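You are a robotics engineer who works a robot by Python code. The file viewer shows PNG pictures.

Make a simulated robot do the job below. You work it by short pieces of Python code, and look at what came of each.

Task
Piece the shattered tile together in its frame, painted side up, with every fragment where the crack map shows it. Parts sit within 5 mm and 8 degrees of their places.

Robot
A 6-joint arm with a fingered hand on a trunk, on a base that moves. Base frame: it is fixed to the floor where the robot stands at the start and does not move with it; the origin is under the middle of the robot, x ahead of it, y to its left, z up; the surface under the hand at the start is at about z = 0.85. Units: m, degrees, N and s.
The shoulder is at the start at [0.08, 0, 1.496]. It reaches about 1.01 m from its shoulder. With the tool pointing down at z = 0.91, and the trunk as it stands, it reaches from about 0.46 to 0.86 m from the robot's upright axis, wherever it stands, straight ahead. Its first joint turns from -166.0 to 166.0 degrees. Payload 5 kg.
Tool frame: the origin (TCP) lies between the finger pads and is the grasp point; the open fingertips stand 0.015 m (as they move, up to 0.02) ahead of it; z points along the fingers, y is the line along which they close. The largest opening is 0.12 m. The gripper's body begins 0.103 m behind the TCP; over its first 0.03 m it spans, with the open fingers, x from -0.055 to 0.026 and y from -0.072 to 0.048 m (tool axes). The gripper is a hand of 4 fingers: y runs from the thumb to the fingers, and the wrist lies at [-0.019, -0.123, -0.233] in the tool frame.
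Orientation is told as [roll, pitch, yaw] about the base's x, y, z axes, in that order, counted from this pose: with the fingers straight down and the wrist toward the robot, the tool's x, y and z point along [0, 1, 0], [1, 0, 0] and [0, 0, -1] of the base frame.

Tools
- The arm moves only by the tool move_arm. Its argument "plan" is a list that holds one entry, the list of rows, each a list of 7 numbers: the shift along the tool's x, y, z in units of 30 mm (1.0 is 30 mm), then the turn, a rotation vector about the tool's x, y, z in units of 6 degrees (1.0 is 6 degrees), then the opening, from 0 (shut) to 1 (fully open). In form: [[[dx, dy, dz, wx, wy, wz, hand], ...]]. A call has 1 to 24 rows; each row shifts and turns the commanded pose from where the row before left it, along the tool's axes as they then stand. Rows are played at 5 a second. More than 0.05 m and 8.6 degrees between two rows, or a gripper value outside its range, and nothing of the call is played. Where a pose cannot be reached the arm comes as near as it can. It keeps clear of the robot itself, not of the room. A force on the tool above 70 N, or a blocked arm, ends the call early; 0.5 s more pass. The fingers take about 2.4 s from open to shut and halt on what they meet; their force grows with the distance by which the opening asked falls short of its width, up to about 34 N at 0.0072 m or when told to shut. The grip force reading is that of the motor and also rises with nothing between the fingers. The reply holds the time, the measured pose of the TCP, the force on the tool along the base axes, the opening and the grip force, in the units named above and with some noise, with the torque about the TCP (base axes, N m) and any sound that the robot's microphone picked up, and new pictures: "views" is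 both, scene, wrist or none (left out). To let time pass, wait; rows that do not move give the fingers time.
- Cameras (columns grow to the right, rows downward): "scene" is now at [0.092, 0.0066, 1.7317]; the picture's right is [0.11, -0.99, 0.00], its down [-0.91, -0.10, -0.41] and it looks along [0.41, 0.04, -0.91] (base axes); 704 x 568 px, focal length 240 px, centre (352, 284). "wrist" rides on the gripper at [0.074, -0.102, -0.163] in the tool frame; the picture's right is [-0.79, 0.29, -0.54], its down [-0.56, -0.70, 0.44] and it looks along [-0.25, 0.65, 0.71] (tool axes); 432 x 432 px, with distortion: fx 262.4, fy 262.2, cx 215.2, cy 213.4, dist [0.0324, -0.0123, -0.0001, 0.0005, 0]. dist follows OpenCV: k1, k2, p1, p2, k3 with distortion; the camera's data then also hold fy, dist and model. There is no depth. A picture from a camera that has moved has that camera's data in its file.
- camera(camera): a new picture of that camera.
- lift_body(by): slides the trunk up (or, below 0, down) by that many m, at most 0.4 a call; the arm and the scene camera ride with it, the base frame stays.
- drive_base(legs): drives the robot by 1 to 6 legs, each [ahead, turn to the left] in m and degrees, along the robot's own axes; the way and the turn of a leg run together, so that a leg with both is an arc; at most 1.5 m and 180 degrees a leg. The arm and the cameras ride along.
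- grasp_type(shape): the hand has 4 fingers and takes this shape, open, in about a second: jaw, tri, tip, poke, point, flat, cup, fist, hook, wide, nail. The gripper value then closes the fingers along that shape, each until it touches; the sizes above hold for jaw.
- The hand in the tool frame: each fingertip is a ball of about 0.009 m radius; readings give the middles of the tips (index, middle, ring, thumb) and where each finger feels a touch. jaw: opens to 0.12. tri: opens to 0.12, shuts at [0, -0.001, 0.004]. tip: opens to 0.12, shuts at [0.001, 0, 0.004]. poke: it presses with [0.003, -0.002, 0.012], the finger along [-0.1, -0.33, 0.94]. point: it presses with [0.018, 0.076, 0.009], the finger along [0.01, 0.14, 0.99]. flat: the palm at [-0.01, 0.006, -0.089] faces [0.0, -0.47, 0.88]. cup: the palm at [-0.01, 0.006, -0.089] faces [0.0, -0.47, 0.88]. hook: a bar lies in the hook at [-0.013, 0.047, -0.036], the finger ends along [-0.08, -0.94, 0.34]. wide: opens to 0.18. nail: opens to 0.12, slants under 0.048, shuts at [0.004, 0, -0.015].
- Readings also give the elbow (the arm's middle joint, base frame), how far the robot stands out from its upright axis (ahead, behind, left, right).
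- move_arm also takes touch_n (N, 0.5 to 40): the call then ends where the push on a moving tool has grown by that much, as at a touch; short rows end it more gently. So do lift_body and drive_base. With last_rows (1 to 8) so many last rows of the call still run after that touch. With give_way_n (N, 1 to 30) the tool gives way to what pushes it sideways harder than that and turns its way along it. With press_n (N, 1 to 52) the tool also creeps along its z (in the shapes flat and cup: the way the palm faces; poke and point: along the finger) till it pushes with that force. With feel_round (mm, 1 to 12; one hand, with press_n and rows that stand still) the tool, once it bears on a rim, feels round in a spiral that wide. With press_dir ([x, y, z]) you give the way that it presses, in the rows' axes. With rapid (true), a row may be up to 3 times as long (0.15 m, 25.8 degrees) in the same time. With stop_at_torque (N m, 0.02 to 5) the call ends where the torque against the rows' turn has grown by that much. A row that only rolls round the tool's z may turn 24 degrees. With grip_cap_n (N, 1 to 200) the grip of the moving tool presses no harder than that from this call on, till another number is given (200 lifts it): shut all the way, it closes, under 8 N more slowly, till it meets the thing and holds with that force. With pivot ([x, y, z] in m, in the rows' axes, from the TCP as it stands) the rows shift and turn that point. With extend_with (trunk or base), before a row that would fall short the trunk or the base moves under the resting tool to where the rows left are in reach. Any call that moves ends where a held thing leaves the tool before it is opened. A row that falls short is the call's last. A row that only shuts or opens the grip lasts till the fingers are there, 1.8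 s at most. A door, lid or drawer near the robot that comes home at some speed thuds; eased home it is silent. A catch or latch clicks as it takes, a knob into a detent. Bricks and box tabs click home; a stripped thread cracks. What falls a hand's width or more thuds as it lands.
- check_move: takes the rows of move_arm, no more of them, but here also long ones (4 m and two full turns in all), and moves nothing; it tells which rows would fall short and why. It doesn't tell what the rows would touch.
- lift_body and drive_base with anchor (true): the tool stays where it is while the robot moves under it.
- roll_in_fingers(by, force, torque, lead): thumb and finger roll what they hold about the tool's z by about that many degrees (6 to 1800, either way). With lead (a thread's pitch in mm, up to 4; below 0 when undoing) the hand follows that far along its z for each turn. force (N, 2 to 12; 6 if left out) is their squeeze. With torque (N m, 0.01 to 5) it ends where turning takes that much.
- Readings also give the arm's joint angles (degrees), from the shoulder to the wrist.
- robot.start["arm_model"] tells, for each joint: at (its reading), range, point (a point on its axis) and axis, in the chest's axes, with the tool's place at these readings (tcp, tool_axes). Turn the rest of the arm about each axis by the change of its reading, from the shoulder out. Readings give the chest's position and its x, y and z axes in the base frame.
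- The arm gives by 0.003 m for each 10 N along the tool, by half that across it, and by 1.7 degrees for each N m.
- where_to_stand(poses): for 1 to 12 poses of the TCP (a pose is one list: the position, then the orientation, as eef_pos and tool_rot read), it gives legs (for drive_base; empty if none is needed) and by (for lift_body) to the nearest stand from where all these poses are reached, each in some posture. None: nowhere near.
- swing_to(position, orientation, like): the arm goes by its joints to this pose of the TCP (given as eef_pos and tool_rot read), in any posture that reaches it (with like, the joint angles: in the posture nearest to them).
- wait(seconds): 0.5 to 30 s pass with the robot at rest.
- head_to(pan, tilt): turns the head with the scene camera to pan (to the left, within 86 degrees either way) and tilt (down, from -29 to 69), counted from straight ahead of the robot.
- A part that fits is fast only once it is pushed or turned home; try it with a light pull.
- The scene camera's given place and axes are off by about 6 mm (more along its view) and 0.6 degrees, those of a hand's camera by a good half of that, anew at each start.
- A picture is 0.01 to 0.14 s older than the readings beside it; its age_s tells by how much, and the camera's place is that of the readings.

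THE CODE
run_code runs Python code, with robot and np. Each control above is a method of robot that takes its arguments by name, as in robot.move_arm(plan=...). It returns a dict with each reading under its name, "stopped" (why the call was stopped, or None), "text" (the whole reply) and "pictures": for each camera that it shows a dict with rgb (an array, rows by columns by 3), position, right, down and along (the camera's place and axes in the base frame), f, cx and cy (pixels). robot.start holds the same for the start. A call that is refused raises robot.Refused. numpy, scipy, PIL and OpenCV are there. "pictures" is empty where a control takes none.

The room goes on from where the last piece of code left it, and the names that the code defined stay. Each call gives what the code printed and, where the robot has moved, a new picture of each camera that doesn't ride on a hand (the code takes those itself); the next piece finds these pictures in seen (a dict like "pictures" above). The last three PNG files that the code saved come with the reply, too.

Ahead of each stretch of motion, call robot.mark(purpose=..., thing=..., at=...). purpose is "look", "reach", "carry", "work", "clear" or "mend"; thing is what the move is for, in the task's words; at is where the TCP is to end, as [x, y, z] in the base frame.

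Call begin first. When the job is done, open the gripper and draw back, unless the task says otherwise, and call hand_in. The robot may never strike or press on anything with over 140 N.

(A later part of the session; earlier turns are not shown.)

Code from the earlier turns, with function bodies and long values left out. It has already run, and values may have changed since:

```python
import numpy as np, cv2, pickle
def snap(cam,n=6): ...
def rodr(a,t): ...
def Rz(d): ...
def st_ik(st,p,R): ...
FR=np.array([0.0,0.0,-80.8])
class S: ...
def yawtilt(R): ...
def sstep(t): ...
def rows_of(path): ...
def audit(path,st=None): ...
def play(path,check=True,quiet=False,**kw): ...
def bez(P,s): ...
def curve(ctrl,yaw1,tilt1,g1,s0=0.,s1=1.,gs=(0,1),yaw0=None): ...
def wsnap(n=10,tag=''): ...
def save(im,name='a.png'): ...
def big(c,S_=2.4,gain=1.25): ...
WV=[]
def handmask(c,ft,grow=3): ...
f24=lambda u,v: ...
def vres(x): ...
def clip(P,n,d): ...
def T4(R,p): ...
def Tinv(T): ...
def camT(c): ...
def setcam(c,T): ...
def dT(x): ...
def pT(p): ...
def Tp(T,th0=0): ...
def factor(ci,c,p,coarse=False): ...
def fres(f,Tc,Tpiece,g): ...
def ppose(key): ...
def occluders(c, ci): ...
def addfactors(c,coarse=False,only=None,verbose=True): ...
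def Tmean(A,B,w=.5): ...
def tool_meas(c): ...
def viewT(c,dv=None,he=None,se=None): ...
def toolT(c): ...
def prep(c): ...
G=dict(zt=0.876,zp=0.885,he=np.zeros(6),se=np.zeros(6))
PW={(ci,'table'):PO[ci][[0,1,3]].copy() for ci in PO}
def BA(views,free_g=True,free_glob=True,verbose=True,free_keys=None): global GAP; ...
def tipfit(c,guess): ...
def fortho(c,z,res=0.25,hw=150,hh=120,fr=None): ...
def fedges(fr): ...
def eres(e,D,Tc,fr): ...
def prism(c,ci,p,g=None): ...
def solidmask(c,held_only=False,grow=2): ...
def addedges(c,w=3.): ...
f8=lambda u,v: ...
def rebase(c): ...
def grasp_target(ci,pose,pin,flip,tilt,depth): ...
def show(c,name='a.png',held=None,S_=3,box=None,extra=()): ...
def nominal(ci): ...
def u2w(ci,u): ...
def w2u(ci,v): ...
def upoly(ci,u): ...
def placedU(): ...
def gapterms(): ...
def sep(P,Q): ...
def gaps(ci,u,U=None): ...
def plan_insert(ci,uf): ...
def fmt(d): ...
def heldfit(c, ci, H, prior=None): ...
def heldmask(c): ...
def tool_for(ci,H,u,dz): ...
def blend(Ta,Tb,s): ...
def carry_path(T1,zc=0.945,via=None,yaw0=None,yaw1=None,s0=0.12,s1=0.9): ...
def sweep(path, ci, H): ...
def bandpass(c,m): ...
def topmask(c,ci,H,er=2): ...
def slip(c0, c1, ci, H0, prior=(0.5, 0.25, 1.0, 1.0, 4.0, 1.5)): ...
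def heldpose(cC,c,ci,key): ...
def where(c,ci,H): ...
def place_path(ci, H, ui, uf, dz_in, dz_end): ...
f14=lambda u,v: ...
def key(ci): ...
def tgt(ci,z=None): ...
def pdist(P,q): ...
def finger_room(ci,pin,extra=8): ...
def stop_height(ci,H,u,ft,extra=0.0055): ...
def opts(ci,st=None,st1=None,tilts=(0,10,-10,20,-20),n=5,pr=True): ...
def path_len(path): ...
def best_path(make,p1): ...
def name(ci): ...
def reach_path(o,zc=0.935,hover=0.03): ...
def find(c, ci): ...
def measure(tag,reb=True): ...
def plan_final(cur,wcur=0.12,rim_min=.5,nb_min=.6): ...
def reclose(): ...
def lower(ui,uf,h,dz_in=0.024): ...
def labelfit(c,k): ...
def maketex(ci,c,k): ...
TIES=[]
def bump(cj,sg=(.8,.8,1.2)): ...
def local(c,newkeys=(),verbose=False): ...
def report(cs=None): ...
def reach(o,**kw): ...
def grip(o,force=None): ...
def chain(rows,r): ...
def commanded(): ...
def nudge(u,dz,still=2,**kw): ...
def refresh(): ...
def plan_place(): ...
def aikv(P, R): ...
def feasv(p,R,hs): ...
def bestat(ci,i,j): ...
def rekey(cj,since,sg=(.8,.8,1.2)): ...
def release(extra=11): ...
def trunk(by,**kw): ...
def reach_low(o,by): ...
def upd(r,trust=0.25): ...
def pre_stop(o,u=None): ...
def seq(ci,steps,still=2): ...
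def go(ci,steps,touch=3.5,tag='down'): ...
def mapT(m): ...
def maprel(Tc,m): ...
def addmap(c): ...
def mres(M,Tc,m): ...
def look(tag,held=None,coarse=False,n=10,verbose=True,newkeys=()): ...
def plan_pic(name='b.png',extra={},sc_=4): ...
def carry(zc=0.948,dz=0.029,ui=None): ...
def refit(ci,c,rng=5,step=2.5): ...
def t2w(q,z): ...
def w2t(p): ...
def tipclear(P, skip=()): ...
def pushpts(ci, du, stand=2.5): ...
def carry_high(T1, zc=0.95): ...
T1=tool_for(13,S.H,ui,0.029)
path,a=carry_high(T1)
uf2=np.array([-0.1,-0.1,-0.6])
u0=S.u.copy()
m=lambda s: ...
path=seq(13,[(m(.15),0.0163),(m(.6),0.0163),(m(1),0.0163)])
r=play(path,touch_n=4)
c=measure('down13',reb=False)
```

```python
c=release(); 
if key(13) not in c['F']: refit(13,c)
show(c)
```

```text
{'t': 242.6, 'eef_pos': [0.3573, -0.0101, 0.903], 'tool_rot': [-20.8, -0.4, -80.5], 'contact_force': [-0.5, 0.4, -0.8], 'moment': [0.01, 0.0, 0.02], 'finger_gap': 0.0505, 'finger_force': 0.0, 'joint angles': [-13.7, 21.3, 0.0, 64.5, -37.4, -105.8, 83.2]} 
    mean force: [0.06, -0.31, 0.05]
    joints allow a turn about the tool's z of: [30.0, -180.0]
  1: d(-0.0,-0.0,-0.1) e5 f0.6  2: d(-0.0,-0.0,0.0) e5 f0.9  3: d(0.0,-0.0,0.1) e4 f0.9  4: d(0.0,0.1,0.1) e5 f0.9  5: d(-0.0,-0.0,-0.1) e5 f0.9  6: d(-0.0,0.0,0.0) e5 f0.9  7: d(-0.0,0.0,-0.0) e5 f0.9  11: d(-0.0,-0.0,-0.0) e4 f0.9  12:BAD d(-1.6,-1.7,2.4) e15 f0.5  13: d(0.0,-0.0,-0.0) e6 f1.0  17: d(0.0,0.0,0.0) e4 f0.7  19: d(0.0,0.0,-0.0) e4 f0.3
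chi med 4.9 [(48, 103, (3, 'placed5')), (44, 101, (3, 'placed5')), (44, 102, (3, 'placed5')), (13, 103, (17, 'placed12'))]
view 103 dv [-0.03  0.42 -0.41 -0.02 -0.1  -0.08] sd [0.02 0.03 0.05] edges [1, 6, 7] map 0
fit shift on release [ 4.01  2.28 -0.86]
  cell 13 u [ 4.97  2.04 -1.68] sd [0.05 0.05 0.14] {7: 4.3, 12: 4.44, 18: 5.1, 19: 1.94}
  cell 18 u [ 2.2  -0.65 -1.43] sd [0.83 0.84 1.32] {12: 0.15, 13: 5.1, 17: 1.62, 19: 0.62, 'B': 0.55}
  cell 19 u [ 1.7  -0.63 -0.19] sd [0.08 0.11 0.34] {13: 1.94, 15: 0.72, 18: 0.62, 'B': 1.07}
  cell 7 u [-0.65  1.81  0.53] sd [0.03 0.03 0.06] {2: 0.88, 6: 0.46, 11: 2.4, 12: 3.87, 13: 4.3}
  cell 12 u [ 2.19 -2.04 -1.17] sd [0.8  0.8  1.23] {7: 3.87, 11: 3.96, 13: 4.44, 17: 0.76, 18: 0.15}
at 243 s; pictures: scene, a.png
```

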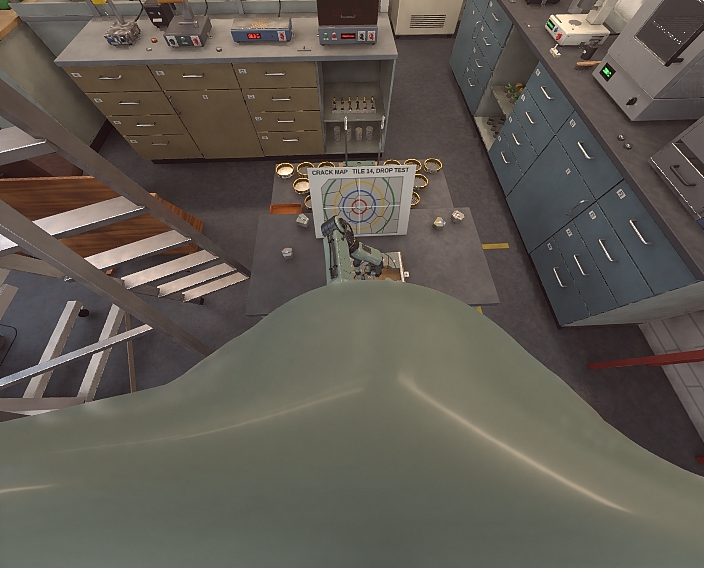

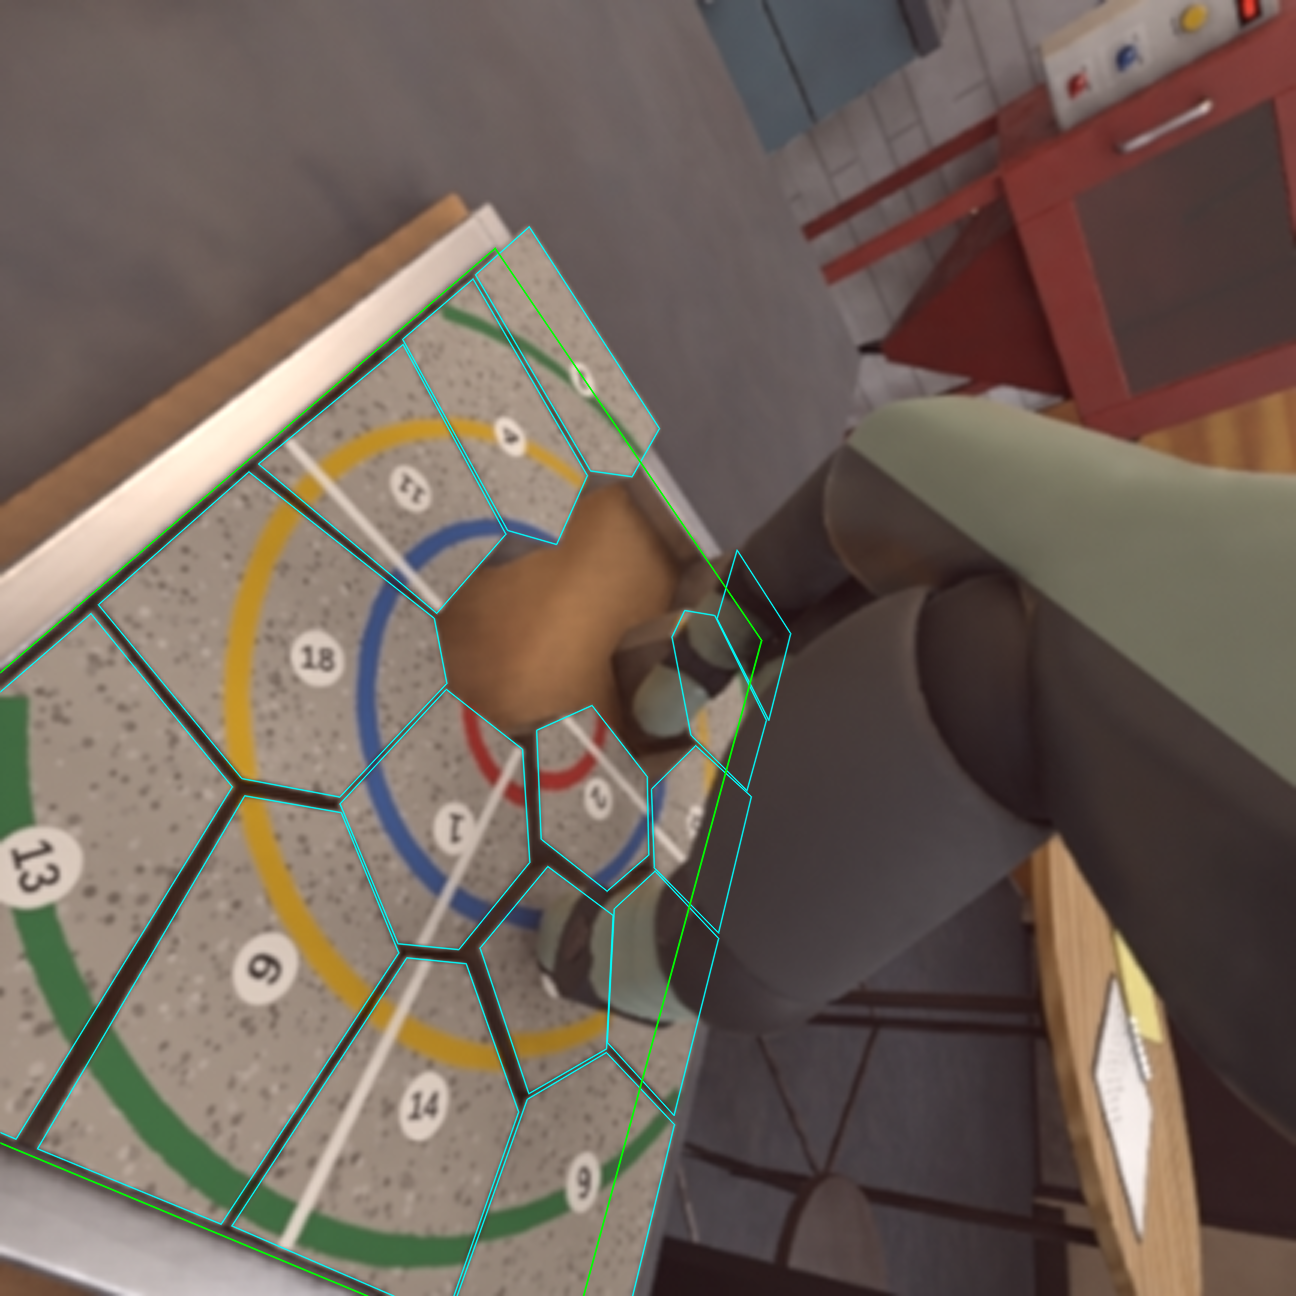

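```python
def plan_push(ci,utgt,tip,ang,depth=0.003,stand=3.0,extra_rot=None,via=None):
    ft=np.array(S.r['fingertips']); oth=3-tip; u=placedU()[ci]; qa,qb=pushpts(ci,np.array(utgt)-u[:2],stand) if via is None else via
    z=G['zp']-depth; R1=S.R@rodr([1,0,0],np.radians(ang if tip==0 else -ang))
    if extra_rot is not None: R1=extra_rot(R1)
    pa=t2w(qa,z)-R1@ft[tip]; pb=t2w(qb,z)-R1@ft[tip]; T0=T4(S.R,S.p); Ta=T4(R1,pa); path=[]
    for s,lag in ((.35,.0030),(.72,.0030),(1,0)):
        p,R=blend(T0,Ta,s); path.append((p+[0,0,lag]+(np.r_[(pa-S.p)[:2]*(.3 if s<.9 else 0),0]),R,S.g))
    path+=[(pa+(pb-pa)*s,R1,S.g) for s in (.35,.7,1,1)]
    for p,R,g in path: print(np.round(w2t(p+R@ft[tip]),1),round(((p+R@ft[tip])[2]-G['zp'])*1000,1),fmt(tipclear(p+R@ft[tip])),fmt(tipclear(p+R@ft[oth])),np.round(st_ik(S.st,p,R)))
    print(audit(path),robot.check_move(plan=[rows_of(path)])['text']); return path
print(rebase(WV[-1]),S.r['fingertips']); ft=np.array(S.r['fingertips']); print(fmt(tipclear(S.p+S.R@ft[3])),w2t(S.p+S.R@ft[0]))
path=plan_push(13,[0.2,-0.3],0,15)
```

```text
(array([-0.3, -0.3, -0.4]), array([-0.12, -0.09,  0.09])) [[0.0001, 0.0339, 0.005], [-0.0114, -0.0044, -0.0573], [-0.0331, -0.0073, -0.066], [-0.0005, -0.0356, 0.0036]]
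{12: 3.73} [ 16.69667215 -23.7259693 ]
[ 19.2 -12.1] 9.4 {13: 6.28} {7: 7.59, 12: 7.67} [ -11.   24.   63.  -33. -105.   82.]
[20.1 -6. ] 4.0 {13: 4.64} {} [  -8.   25.   61.  -28. -105.   81.]
[19.1 -7.2] -3.0 {13: 2.82} {7: 5.89} [  -6.   26.   60.  -24. -104.   80.]
[16.5 -8.5] -3.0 {13: 0.08} {7: 5.89} [  -7.   25.   61.  -24. -104.   81.]
[13.9 -9.8] -3.0 {13: -2.51} {7: 5.89, 12: 7.7} [  -7.   25.   61.  -24. -105.   81.]
[ 11.6 -10.9] -3.0 {13: -4.65} {7: 5.89, 12: 6.98} [  -7.   25.   61.  -24. -105.   81.]
[ 11.6 -10.9] -3.0 {13: -4.65} {7: 5.89, 12: 6.98} [  -7.   25.   61.  -24. -105.   81.]
{'n': 7, 'margin': 7.8, 'board': 0.108, 'elbow': 0.234, 'dq': 5} every row is in reach
fingertips at the last pose, as now bent (base frame): [[0.373, -0.037, 0.884], [0.384, -0.012, 0.953], [0.367, -0.015, 0.97], [0.368, 0.031, 0.901]]
at 243 s; pictures: scene
```

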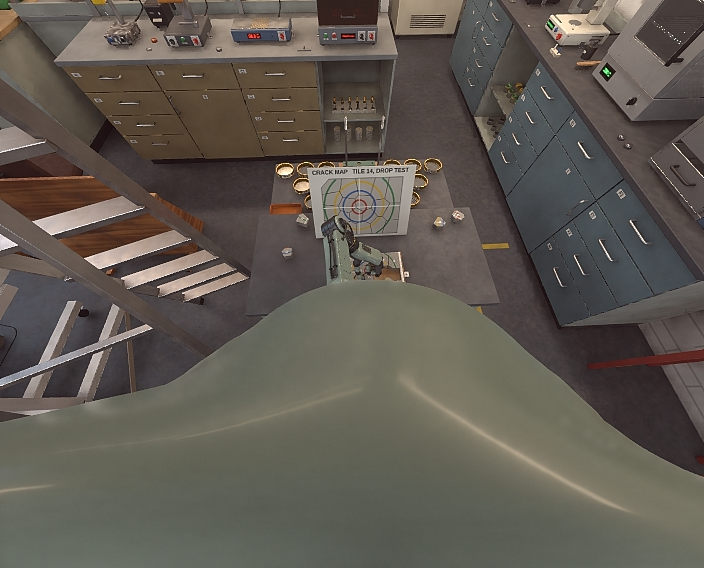

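```python
path=plan_push(13,None if False else [0.2,-0.3],0,15,via=(np.array([19.0,-11.3]),np.array([11.0,-14.6])))
robot.mark(purpose='mend',thing=name(13),at=path[-1][0].tolist())
r=play(path,touch_n=4)
bump(13,(5,5,4)); PW[key(13)]=u2w(13,np.array([0.5,-0.3,-1.5]))
for k in (12,18,19,7,17): bump(k,(.7,.7,1))
c=look('pushed13'); report([13,12,18,19,7]); show(c)
```

```text
[ 19.2 -14.7] 9.4 {13: 6.38} {12: 7.49} [ -11.   23.   63.  -33. -105.   82.]
[ 20.  -10.2] 4.0 {13: 4.24} {} [  -8.   25.   62.  -28. -105.   81.]
[ 19.  -11.3] -3.0 {13: 2.71} {7: 5.89, 12: 7.79} [  -6.   25.   61.  -24. -105.   80.]
[ 16.2 -12.5] -3.0 {13: 0.01} {7: 5.89, 12: 6.96} [  -7.   25.   62.  -24. -105.   80.]
[ 13.4 -13.6] -3.0 {13: -2.69} {7: 5.89, 12: 6.35} [  -7.   25.   62.  -24. -105.   81.]
[ 11.  -14.6] -3.0 {13: -5.01} {7: 6.03, 12: 6.03} [  -7.   24.   62.  -24. -105.   81.]
[ 11.  -14.6] -3.0 {13: -5.01} {7: 6.03, 12: 6.03} [  -7.   24.   62.  -24. -105.   81.]
{'n': 7, 'margin': 7.6, 'board': 0.112, 'elbow': 0.232, 'dq': 5} every row is in reach
fingertips at the last pose, as now bent (base frame): [[0.369, -0.037, 0.884], [0.38, -0.012, 0.953], [0.363, -0.015, 0.97], [0.364, 0.031, 0.901]]
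{'t': 244.5, 'eef_pos': [0.3693, -0.0048, 0.8961], 'tool_rot': [-21.4, 13.6, -85.7], 'contact_force': [0.5, -0.5, -0.2], 'moment': [-0.02, -0.01, 0.01], 'finger_gap': 0.0503, 'finger_force': 0.0, 'joint angles': [-7.0, 24.3, 0.0, 62.6, -24.2, -105.3, 80.8]} 
    touch: [[-0.0002, 0.0256, 0.0066], -, -, -]
    joints allow a turn about the tool's z of: [30.0, -160.0]
  1: d(-0.0,0.0,0.0) e5 f0.9  2: d(-0.0,0.0,0.0) e5 f0.9  3: d(0.0,-0.0,0.1) e4 f0.9  4: d(0.0,0.0,0.0) e5 f0.9  5: d(-0.0,-0.0,-0.1) e4 f0.9  6: d(-0.0,-0.0,-0.0) e5 f0.9  7: d(0.0,0.0,-0.0) e7 f0.9  11: d(-0.0,-0.0,-0.0) e5 f0.9  13: d(0.0,-0.0,0.0) e3 f0.7  17: d(0.0,0.0,-0.0) e4 f0.9
chi med 4.3 [(47, 103, (3, 'placed5')), (44, 101, (3, 'placed5')), (44, 102, (3, 'placed5')), (41, 104, (3, 'placed5'))]
view 104 dv [ 0.59  0.14 -0.95  0.    0.    0.03] sd [0.01 0.02 0.03] edges [1, 6, 7, 8] map 0
  cell 13 u [ 2.06  1.1  -0.3 ] sd [0.04 0.04 0.14] {7: 3.49, 12: 1.44, 18: 2.73, 19: 2.73}
  cell 12 u [ 2.19 -2.04 -1.17] sd [1.06 1.06 1.59] {7: 3.86, 11: 3.97, 13: 1.44, 17: 0.76, 18: 0.15}
  cell 18 u [ 2.2  -0.65 -1.43] sd [1.08 1.09 1.65] {12: 0.15, 13: 2.73, 17: 1.68, 19: 0.61, 'B': 0.55}
  cell 19 u [ 1.69 -0.63 -0.19] sd [0.7  0.71 1.05] {13: 2.73, 15: 0.73, 18: 0.61, 'B': 1.07}
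  cell 7 u [-0.64  1.8   0.57] sd [0.04 0.03 0.1 ] {2: 0.87, 6: 0.47, 11: 2.41, 12: 3.86, 13: 3.49}
at 244 s; pictures: scene, a.png
```

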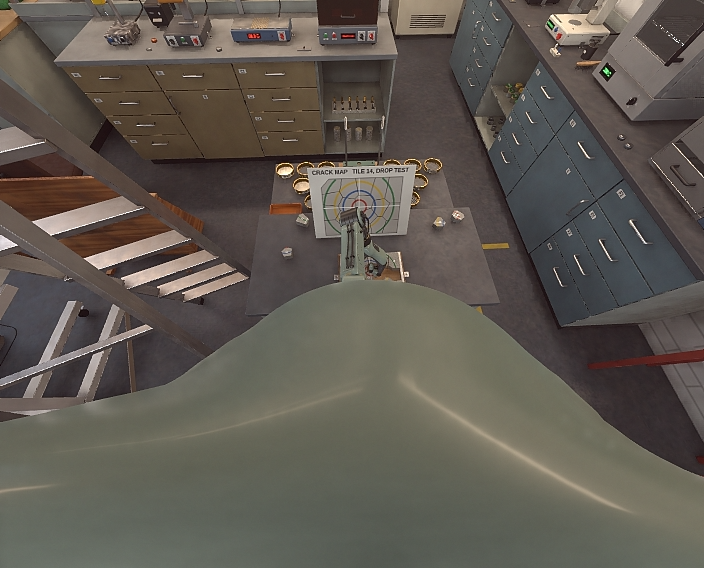

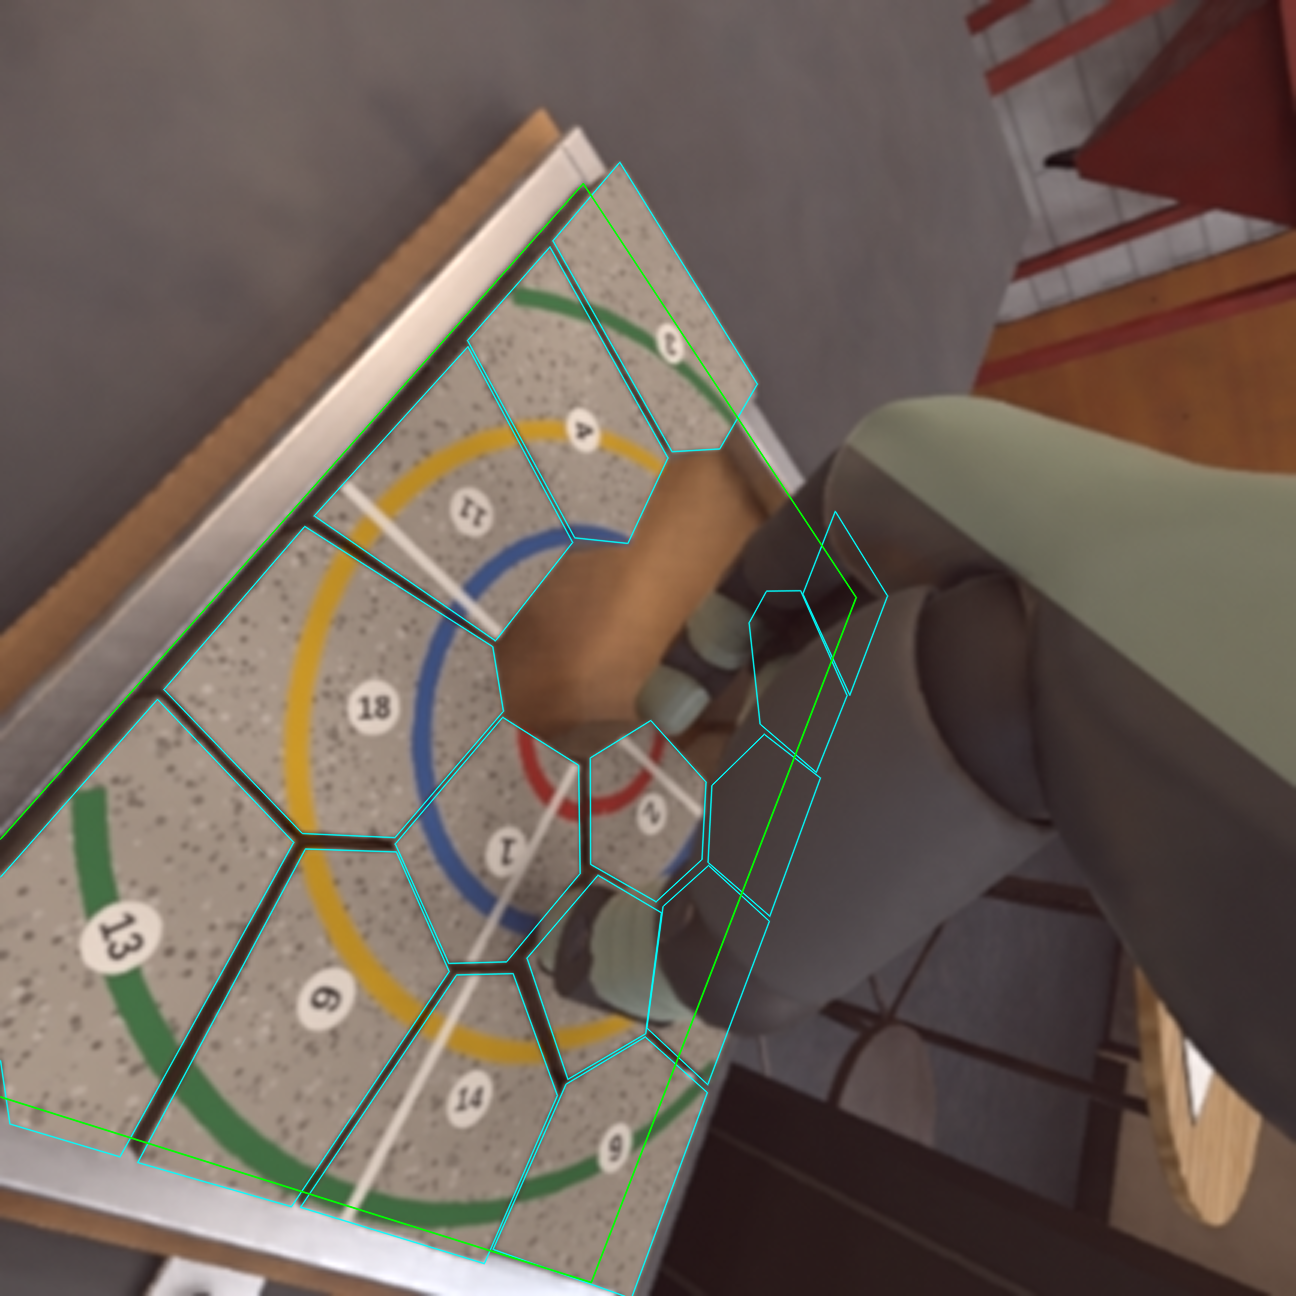

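```python
print(rebase(WV[-1])); dw=np.r_[Rz(FR[2])[:2,:2]@np.array([-2.0,-2.1])/1000,0]
robot.mark(purpose='mend',thing=name(13),at=(S.p+dw).tolist())
r=play([(S.p+dw,S.R.copy(),S.g)]*2,touch_n=4,check=False)
bump(13,(3,3,3)); PW[key(13)]=u2w(13,np.array([0.5,-0.5,-0.5]))
for k in (12,18,19): bump(k,(.5,.5,1))
c=look('pushed13'); report([13,12,18,19,7]); show(c)
```

```text
(array([ 0.4, -0.4, -0.1]), array([-0.01, -0.08,  0.03]))
{'t': 245.2, 'eef_pos': [0.3658, -0.0018, 0.8961], 'tool_rot': [-21.3, 13.6, -85.7], 'contact_force': [-0.2, -1.0, -0.3], 'moment': [-0.04, 0.0, 0.02], 'finger_gap': 0.0512, 'finger_force': 0.0, 'joint angles': [-7.3, 23.9, 0.0, 63.3, -24.2, -105.6, 81.0]} 
    touch: [[-0.0002, 0.0262, 0.0067], -, -, -]
    joints allow a turn about the tool's z of: [30.0, -160.0]
  1: d(-0.0,0.0,-0.0) e5 f0.9  2: d(-0.0,-0.0,0.0) e5 f0.9  3: d(0.0,-0.0,0.1) e4 f0.9  4: d(0.0,0.1,0.2) e5 f0.9  5: d(-0.0,-0.0,-0.1) e4 f0.9  6: d(-0.0,0.0,-0.0) e5 f0.9  7: d(0.0,0.0,-0.0) e6 f0.9  11: d(0.0,0.0,0.0) e5 f0.9  13: d(0.0,-0.0,0.0) e3 f0.8  17: d(-0.0,-0.0,0.0) e4 f0.9
chi med 4.3 [(47, 103, (3, 'placed5')), (44, 101, (3, 'placed5')), (44, 102, (3, 'placed5')), (43, 105, (3, 'placed5'))]
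view 105 dv [ 0.78  1.33 -0.64 -0.   -0.06 -0.06] sd [0.01 0.02 0.03] edges [1, 6, 7, 8] map 0
  cell 13 u [ 0.32  0.32 -0.9 ] sd [0.04 0.03 0.12] {7: 2.96, 12: -0.27, 18: 1.23, 19: 2.86}
  cell 12 u [ 2.19 -2.04 -1.17] sd [1.18 1.18 1.88] {7: 3.86, 11: 3.97, 13: -0.27, 17: 0.75, 18: 0.15}
  cell 18 u [ 2.2  -0.65 -1.43] sd [1.19 1.2  1.93] {12: 0.15, 13: 1.23, 17: 1.68, 19: 0.6, 'B': 0.55}
  cell 19 u [ 1.68 -0.62 -0.19] sd [0.86 0.87 1.45] {13: 2.86, 15: 0.74, 18: 0.6, 'B': 1.07}
  cell 7 u [-0.65  1.81  0.54] sd [0.03 0.02 0.07] {2: 0.87, 6: 0.45, 11: 2.4, 12: 3.86, 13: 2.96}
at 245 s; pictures: scene, a.png
```

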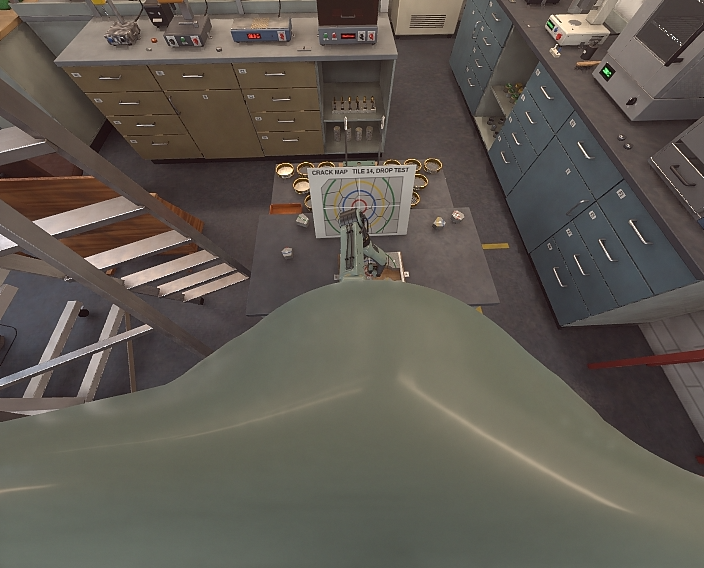

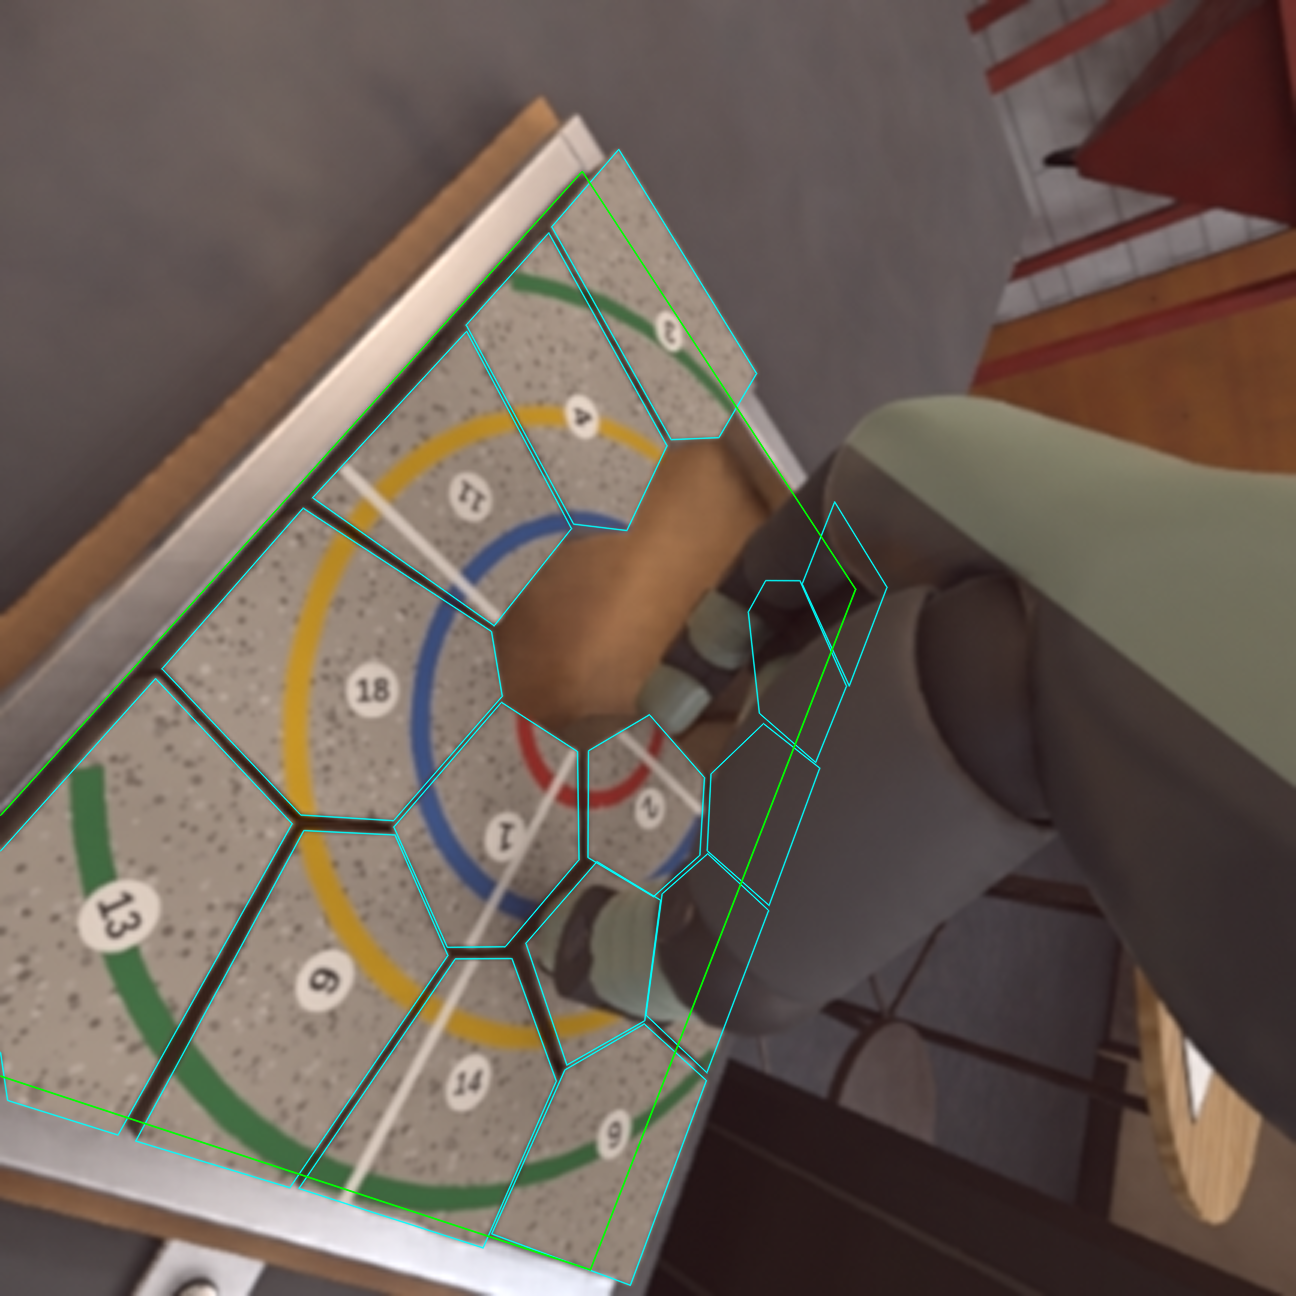

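```python
print(rebase(WV[-1])); ft=np.array(S.r['fingertips']); q0=w2t(S.p+S.R@ft[0]); z=G['zp']-0.0035; print(q0,((S.p+S.R@ft[0])[2]-G['zp'])*1000); report([15,16,19]); print(np.round(upoly(15,placedU()[15]),1))
pts=[(15,-14),(30,-12.5),(47,-12.5),(57,-14),(59,-17.5),(58.8,-20),(58.6,-22.6),(58.6,-22.6)]
path=[(t2w(q,z)-S.R@ft[0],S.R.copy(),S.g) for q in pts]
for p,R,g in path: print(np.round(w2t(p+R@ft[0]),1),fmt(tipclear(p+R@ft[0])),fmt(tipclear(p+R@ft[3])),np.round(st_ik(S.st,p,R)))
print(audit(path),robot.check_move(plan=[rows_of(path)])['text'])
```

```text
(array([-0.2,  0.1,  0. ]), array([-0.01, -0.01,  0.01]))
[ 10.44775471 -16.18474641] -4.023532749800718
  cell 15 u [ 1.44  1.79 -2.18] sd [0.3 0.3 0.5] {16: 0.37, 19: 0.74, 'B': 3.05}
  cell 16 u [ 0.32 -0.54 -0.73] sd [0.08 0.08 0.04] {15: 0.37, 'R': 1.05, 'B': 0.96}
  cell 19 u [ 1.68 -0.62 -0.19] sd [0.86 0.87 1.45] {13: 2.86, 15: 0.74, 18: 0.6, 'B': 1.07}
[[ 31.2 -50.9]
 [ 35.6 -86.7]
 [ 69.2 -88. ]
 [ 81.4 -43.4]
 [ 68.4 -28.8]
 [ 54.1 -27.7]]
[ 15. -14.] {13: 3.62} {7: 6.17, 12: 6.44} [  -7.   24.   63.  -24. -105.   81.]
[ 30.  -12.5] {} {7: 6.13, 13: 6.92} [  -5.   25.   62.  -25. -104.   79.]
[ 47.  -12.5] {15: 7.81} {13: 6.13} [  -3.   25.   62.  -25. -103.   78.]
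[ 57. -14.] {15: 4.9} {13: 6.13} [  -2.   25.   62.  -25. -103.   77.]
[ 59.  -17.5] {15: 1.56} {13: 6.13} [  -2.   24.   63.  -26. -103.   76.]
[ 58.8 -20. ] {15: -0.95} {13: 6.13} [  -2.   24.   63.  -26. -103.   76.]
[ 58.6 -22.6] {15: -3.56} {13: 6.13} [  -2.   23.   64.  -26. -104.   76.]
[ 58.6 -22.6] {15: -3.56} {13: 6.13} [  -2.   23.   64.  -26. -104.   76.]
{'n': 8, 'margin': 7.8, 'board': 0.114, 'elbow': 0.233, 'dq': 2} every row is in reach
fingertips at the last pose, as now bent (base frame): [[0.368, -0.084, 0.884], [0.378, -0.06, 0.953], [0.362, -0.062, 0.97], [0.363, -0.016, 0.902]]
at 245 s; pictures: scene
```

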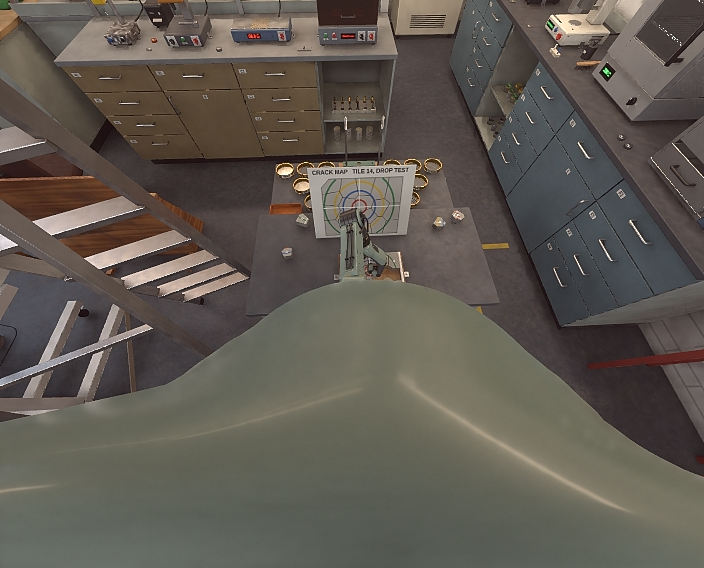

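```python
pts2=[(59,-19.5),(58.8,-21.6),(58.6,-23.0),(58.6,-23.0)]; path2=[(t2w(q,z)-S.R@ft[0],S.R.copy(),S.g) for q in pts2]
robot.mark(purpose='mend',thing=name(15),at=path2[-1][0].tolist())
r=play(path[:3]+[(t2w((56,-14),z)-S.R@ft[0],S.R.copy(),S.g),(t2w((59,-16.3),z)-S.R@ft[0],S.R.copy(),S.g)],quiet=True); assert not r['stopped']
c=look('before15',n=8); print(rebase(c)); report([15,13,12])
r=play(path2,touch_n=4)
bump(15,(3,3,3)); PW[key(15)]=u2w(15,np.array([1.0,-0.8,-0.8]))
for k in (16,19): bump(k,(.5,.5,1))
c=look('pushed15'); report([15,16,19,13,12]); show(c); print(w2t(toolT(c)[:3,3]+toolT(c)[:3,:3]@ft[0]))
```

```text
2: d(-0.0,0.0,0.0) e5 f0.9  3: d(0.0,-0.0,0.1) e4 f0.9  4: d(0.0,0.1,0.2) e5 f1.0  5: d(-0.0,-0.0,-0.1) e4 f0.9  6: d(-0.0,0.0,-0.0) e5 f0.4  7: d(0.0,-0.0,-0.0) e5 f0.9  12: d(0.0,-0.0,0.0) e5 f0.9  13: d(-0.0,0.2,-0.4) e6 f0.6  18: d(0.0,-0.0,0.0) e5 f0.8
chi med 5.4 [(47, 103, (3, 'placed5')), (44, 101, (3, 'placed5')), (44, 102, (3, 'placed5')), (42, 105, (3, 'placed5'))]
view 106 dv [ 0.47 -0.01 -0.41 -0.02 -0.06 -0.05] sd [0.01 0.02 0.04] edges [1, 6, 7] map 0
(array([ 0.4,  0.2, -0.3]), array([ 0.08,  0.06, -0.02]))
  cell 15 u [ 1.44  1.79 -2.18] sd [0.3 0.3 0.5] {16: 0.37, 19: 0.76, 'B': 3.05}
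  cell 13 u [ 0.3   0.31 -0.89] sd [0.04 0.03 0.11] {7: 2.98, 12: 0.41, 18: 1.03, 19: 2.85}
  cell 12 u [ 1.51 -1.98 -0.65] sd [0.05 0.03 0.1 ] {7: 4.16, 11: 3.51, 13: 0.41, 17: 0.28, 18: 0.58}
{'t': 247.4, 'eef_pos': [0.3696, -0.0519, 0.8978], 'tool_rot': [-21.2, 13.6, -85.6], 'contact_force': [3.8, 1.1, 0.1], 'moment': [0.06, -0.06, 0.06], 'finger_gap': 0.0503, 'finger_force': 0.1, 'joint angles': [-2.0, 23.3, 0.0, 64.5, -25.7, -103.7, 75.7]} 
    touch: [[-0.0063, 0.0344, 0.0144], -, -, -]
    joints allow a turn about the tool's z of: [30.0, -150.0]
  2: d(-0.0,0.0,0.1) e5 f0.8  3: d(0.0,-0.0,0.1) e4 f1.0  4: d(0.0,0.1,0.1) e5 f1.0  5: d(0.0,-0.0,-0.1) e4 f0.9  6: d(-0.0,0.0,-0.0) e5 f0.4  7: d(0.0,-0.0,-0.0) e5 f0.9  12: d(0.0,0.0,-0.0) e5 f0.9  13: d(-0.0,0.1,-0.3) e6 f0.7  18: d(0.0,-0.0,0.0) e5 f0.9
chi med 5.5 [(47, 103, (3, 'placed5')), (44, 101, (3, 'placed5')), (44, 102, (3, 'placed5')), (42, 105, (3, 'placed5'))]
view 107 dv [ 0.05  0.07  0.48 -0.02 -0.02 -0.04] sd [0.01 0.02 0.03] edges [1, 6, 7] map 0
  cell 15 u [ 1.44  1.79 -2.18] sd [3.01 3.01 3.04] {16: 0.37, 19: 0.77, 'B': 3.05}
  cell 16 u [ 0.32 -0.54 -0.73] sd [0.5 0.5 1. ] {15: 0.37, 'R': 1.05, 'B': 0.96}
  cell 19 u [ 1.65 -0.61 -0.19] sd [1.   1.   1.76] {13: 2.84, 15: 0.77, 18: 0.54, 'B': 1.08}
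  cell 13 u [ 0.27  0.29 -0.93] sd [0.03 0.03 0.11] {7: 2.96, 12: 0.39, 18: 0.99, 19: 2.84}
  cell 12 u [ 1.5  -1.97 -0.66] sd [0.04 0.02 0.07] {7: 4.15, 11: 3.49, 13: 0.39, 17: 0.29, 18: 0.59}
[ 59.10316613 -21.35774966]
at 247 s; pictures: scene, a.png
```

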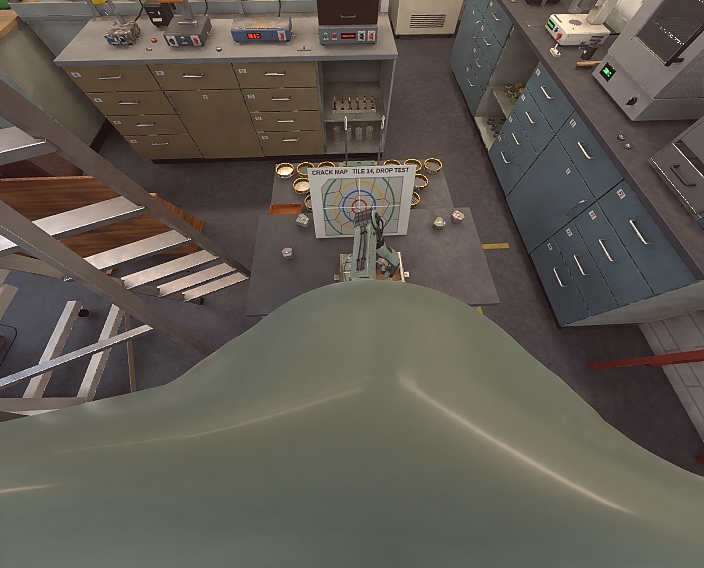

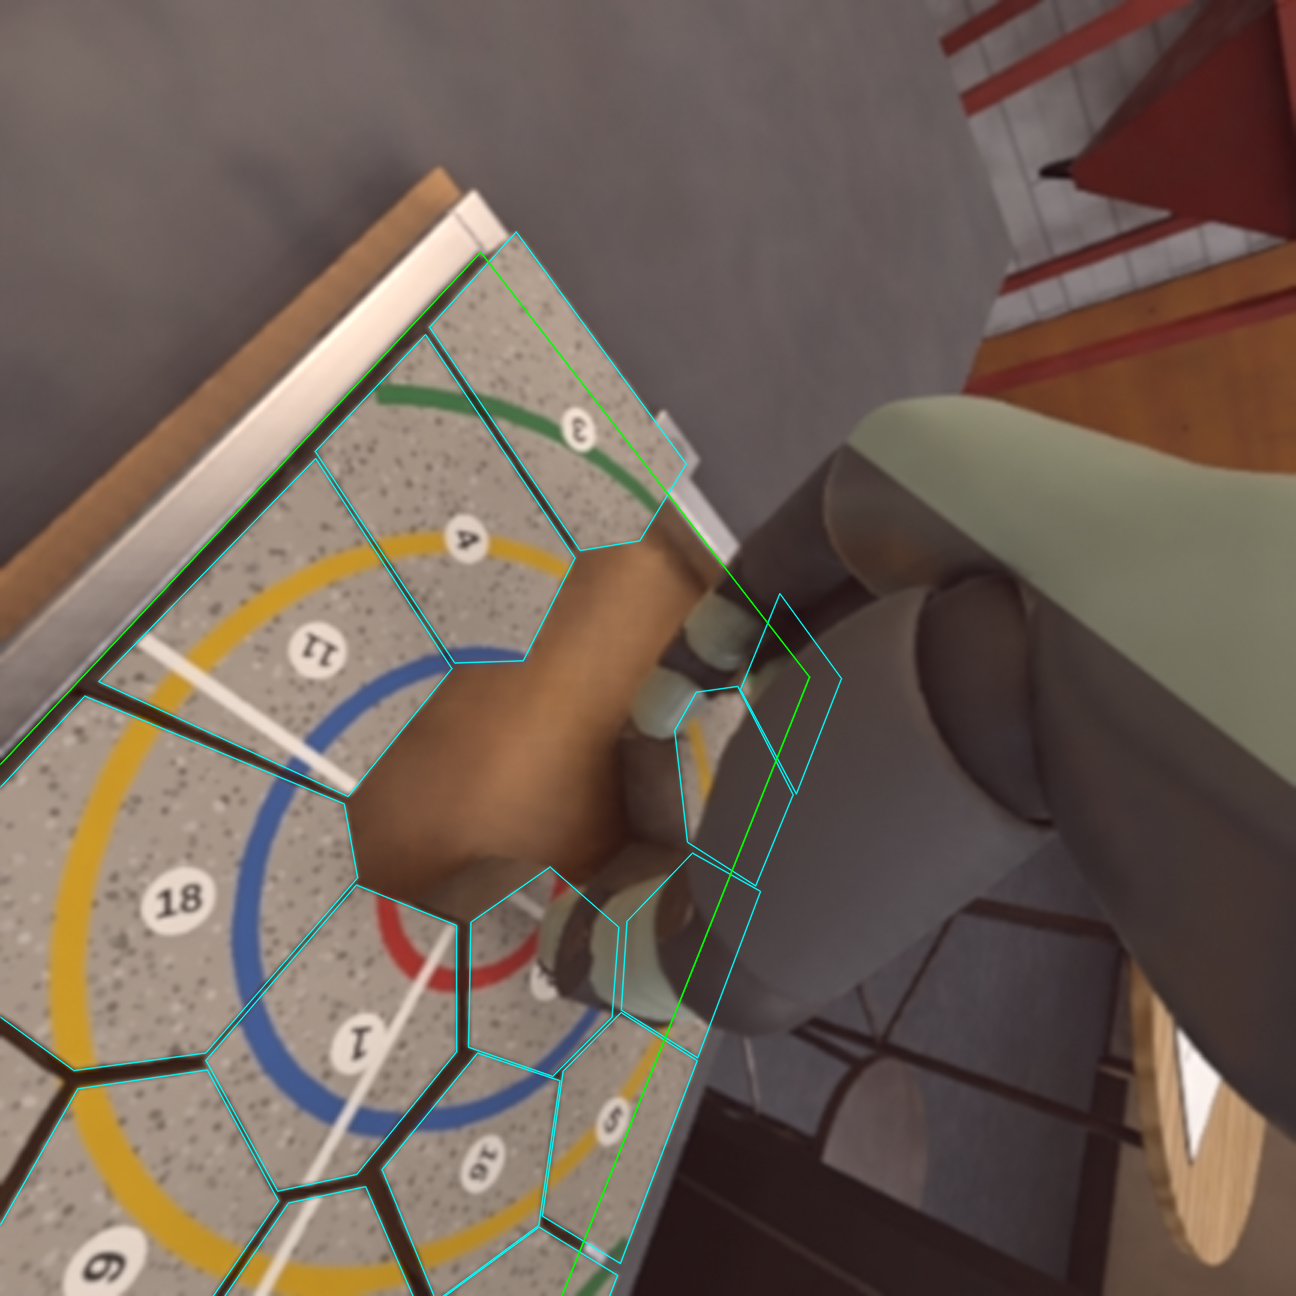

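```python
PW[key(15)]=u2w(15,np.array([1.0,-0.9,-0.6])); TIES[:]=[t for t in TIES if t[1]!=key(15)]
def reach_out(o,away,by=0,lift=0.008):
    # draw the fingertip off the fragment that it pushed, then reach as usual
    p0=S.p.copy(); first=(p0+np.r_[Rz(FR[2])[:2,:2]@np.array(away)/1000,lift],S.R.copy(),S.g)
    S.p=first[0].copy()
    try: path,a,pg=reach_path(o,zc=0.945-by*0.6,hover=0.03-by)
    finally: S.p=p0
    return [first]+path,pg
o=opts(14,n=4)[0]; path,pg=reach_out(o,(0,4)); print(audit(path))
ft=np.array(S.r['fingertips'])
for p,R,g in path[:6]: print(np.round(p,3),[round(((p+R@ft[i])[2]-G['zp'])*1000,1) for i in (0,3)],fmt(tipclear(p+R@ft[0])),fmt(tipclear(p+R@ft[3])))
```

```text
14 0 c2.2 nb[15, 8] dev14 off-2 mg8 w44 tl0 5>43 m36,20 board0.080 room0.116
14 1 c2.4 nb[15, 8] dev14 off-2 mg8 w44 tl5 5>43 m36,22 board0.076 room0.116
14 2 c2.4 nb[15, 8] dev14 off-2 mg8 w44 tl-5 5>43 m33,17 board0.085 room0.116
14 3 c2.7 nb[15, 8] dev14 off-2 mg8 w44 tl10 5>43 m35,25 board0.072 room0.116
path {'n': 16, 'margin': 3.8, 'board': 0.083, 'elbow': 0.217, 'dq': 7} bow 0 s0 0.1
{'n': 17, 'margin': 3.8, 'board': 0.083, 'elbow': 0.217, 'dq': 7}
[ 0.372 -0.051  0.905] [np.float64(6.1), np.float64(23.3)] {15: 4.9} {}
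[ 0.372 -0.051  0.912] [np.float64(13.5), np.float64(30.2)] {} {}
[ 0.375 -0.036  0.931] [np.float64(33.6), np.float64(48.2)] {} {}
[ 0.38  -0.007  0.939] [np.float64(42.2), np.float64(55.3)] {} {}
[0.385 0.025 0.944] [np.float64(47.1), np.float64(58.8)] {} {}
[0.391 0.059 0.946] [np.float64(50.4), np.float64(60.8)] {} {}
at 247 s; pictures: none, as the robot has not moved
```

```python
robot.mark(purpose='reach',thing=name(14),at=pg.tolist()); r=play(path+[path[-1]],quiet=True); assert not r['stopped']
c=look('hover14',newkeys=[key(14)],n=20); print('rebase',rebase(c),find(c,14)); show(c)
s_=snap('scene',12); save(np.clip(cv2.resize(s_['f32'][225:300,320:430],None,fx=9,fy=9,interpolation=cv2.INTER_CUBIC)*1.2,0,255).astype(np.uint8),'b.png')
```

```text
14: d(-0.0,0.0,-0.0) e5 f1.1
chi med 5.6 [(47, 103, (3, 'placed5')), (44, 101, (3, 'placed5')), (44, 102, (3, 'placed5')), (42, 105, (3, 'placed5'))]
view 108 dv [ 0.01  0.15 -0.85  0.   -0.01 -0.03] sd [0.6  0.5  0.38] edges [7] map 0
rebase (array([-0.4, -1. ,  0.1]), array([ 0.04,  0.34, -0.19])) True
at 251 s; pictures: scene, a.png, b.png
```

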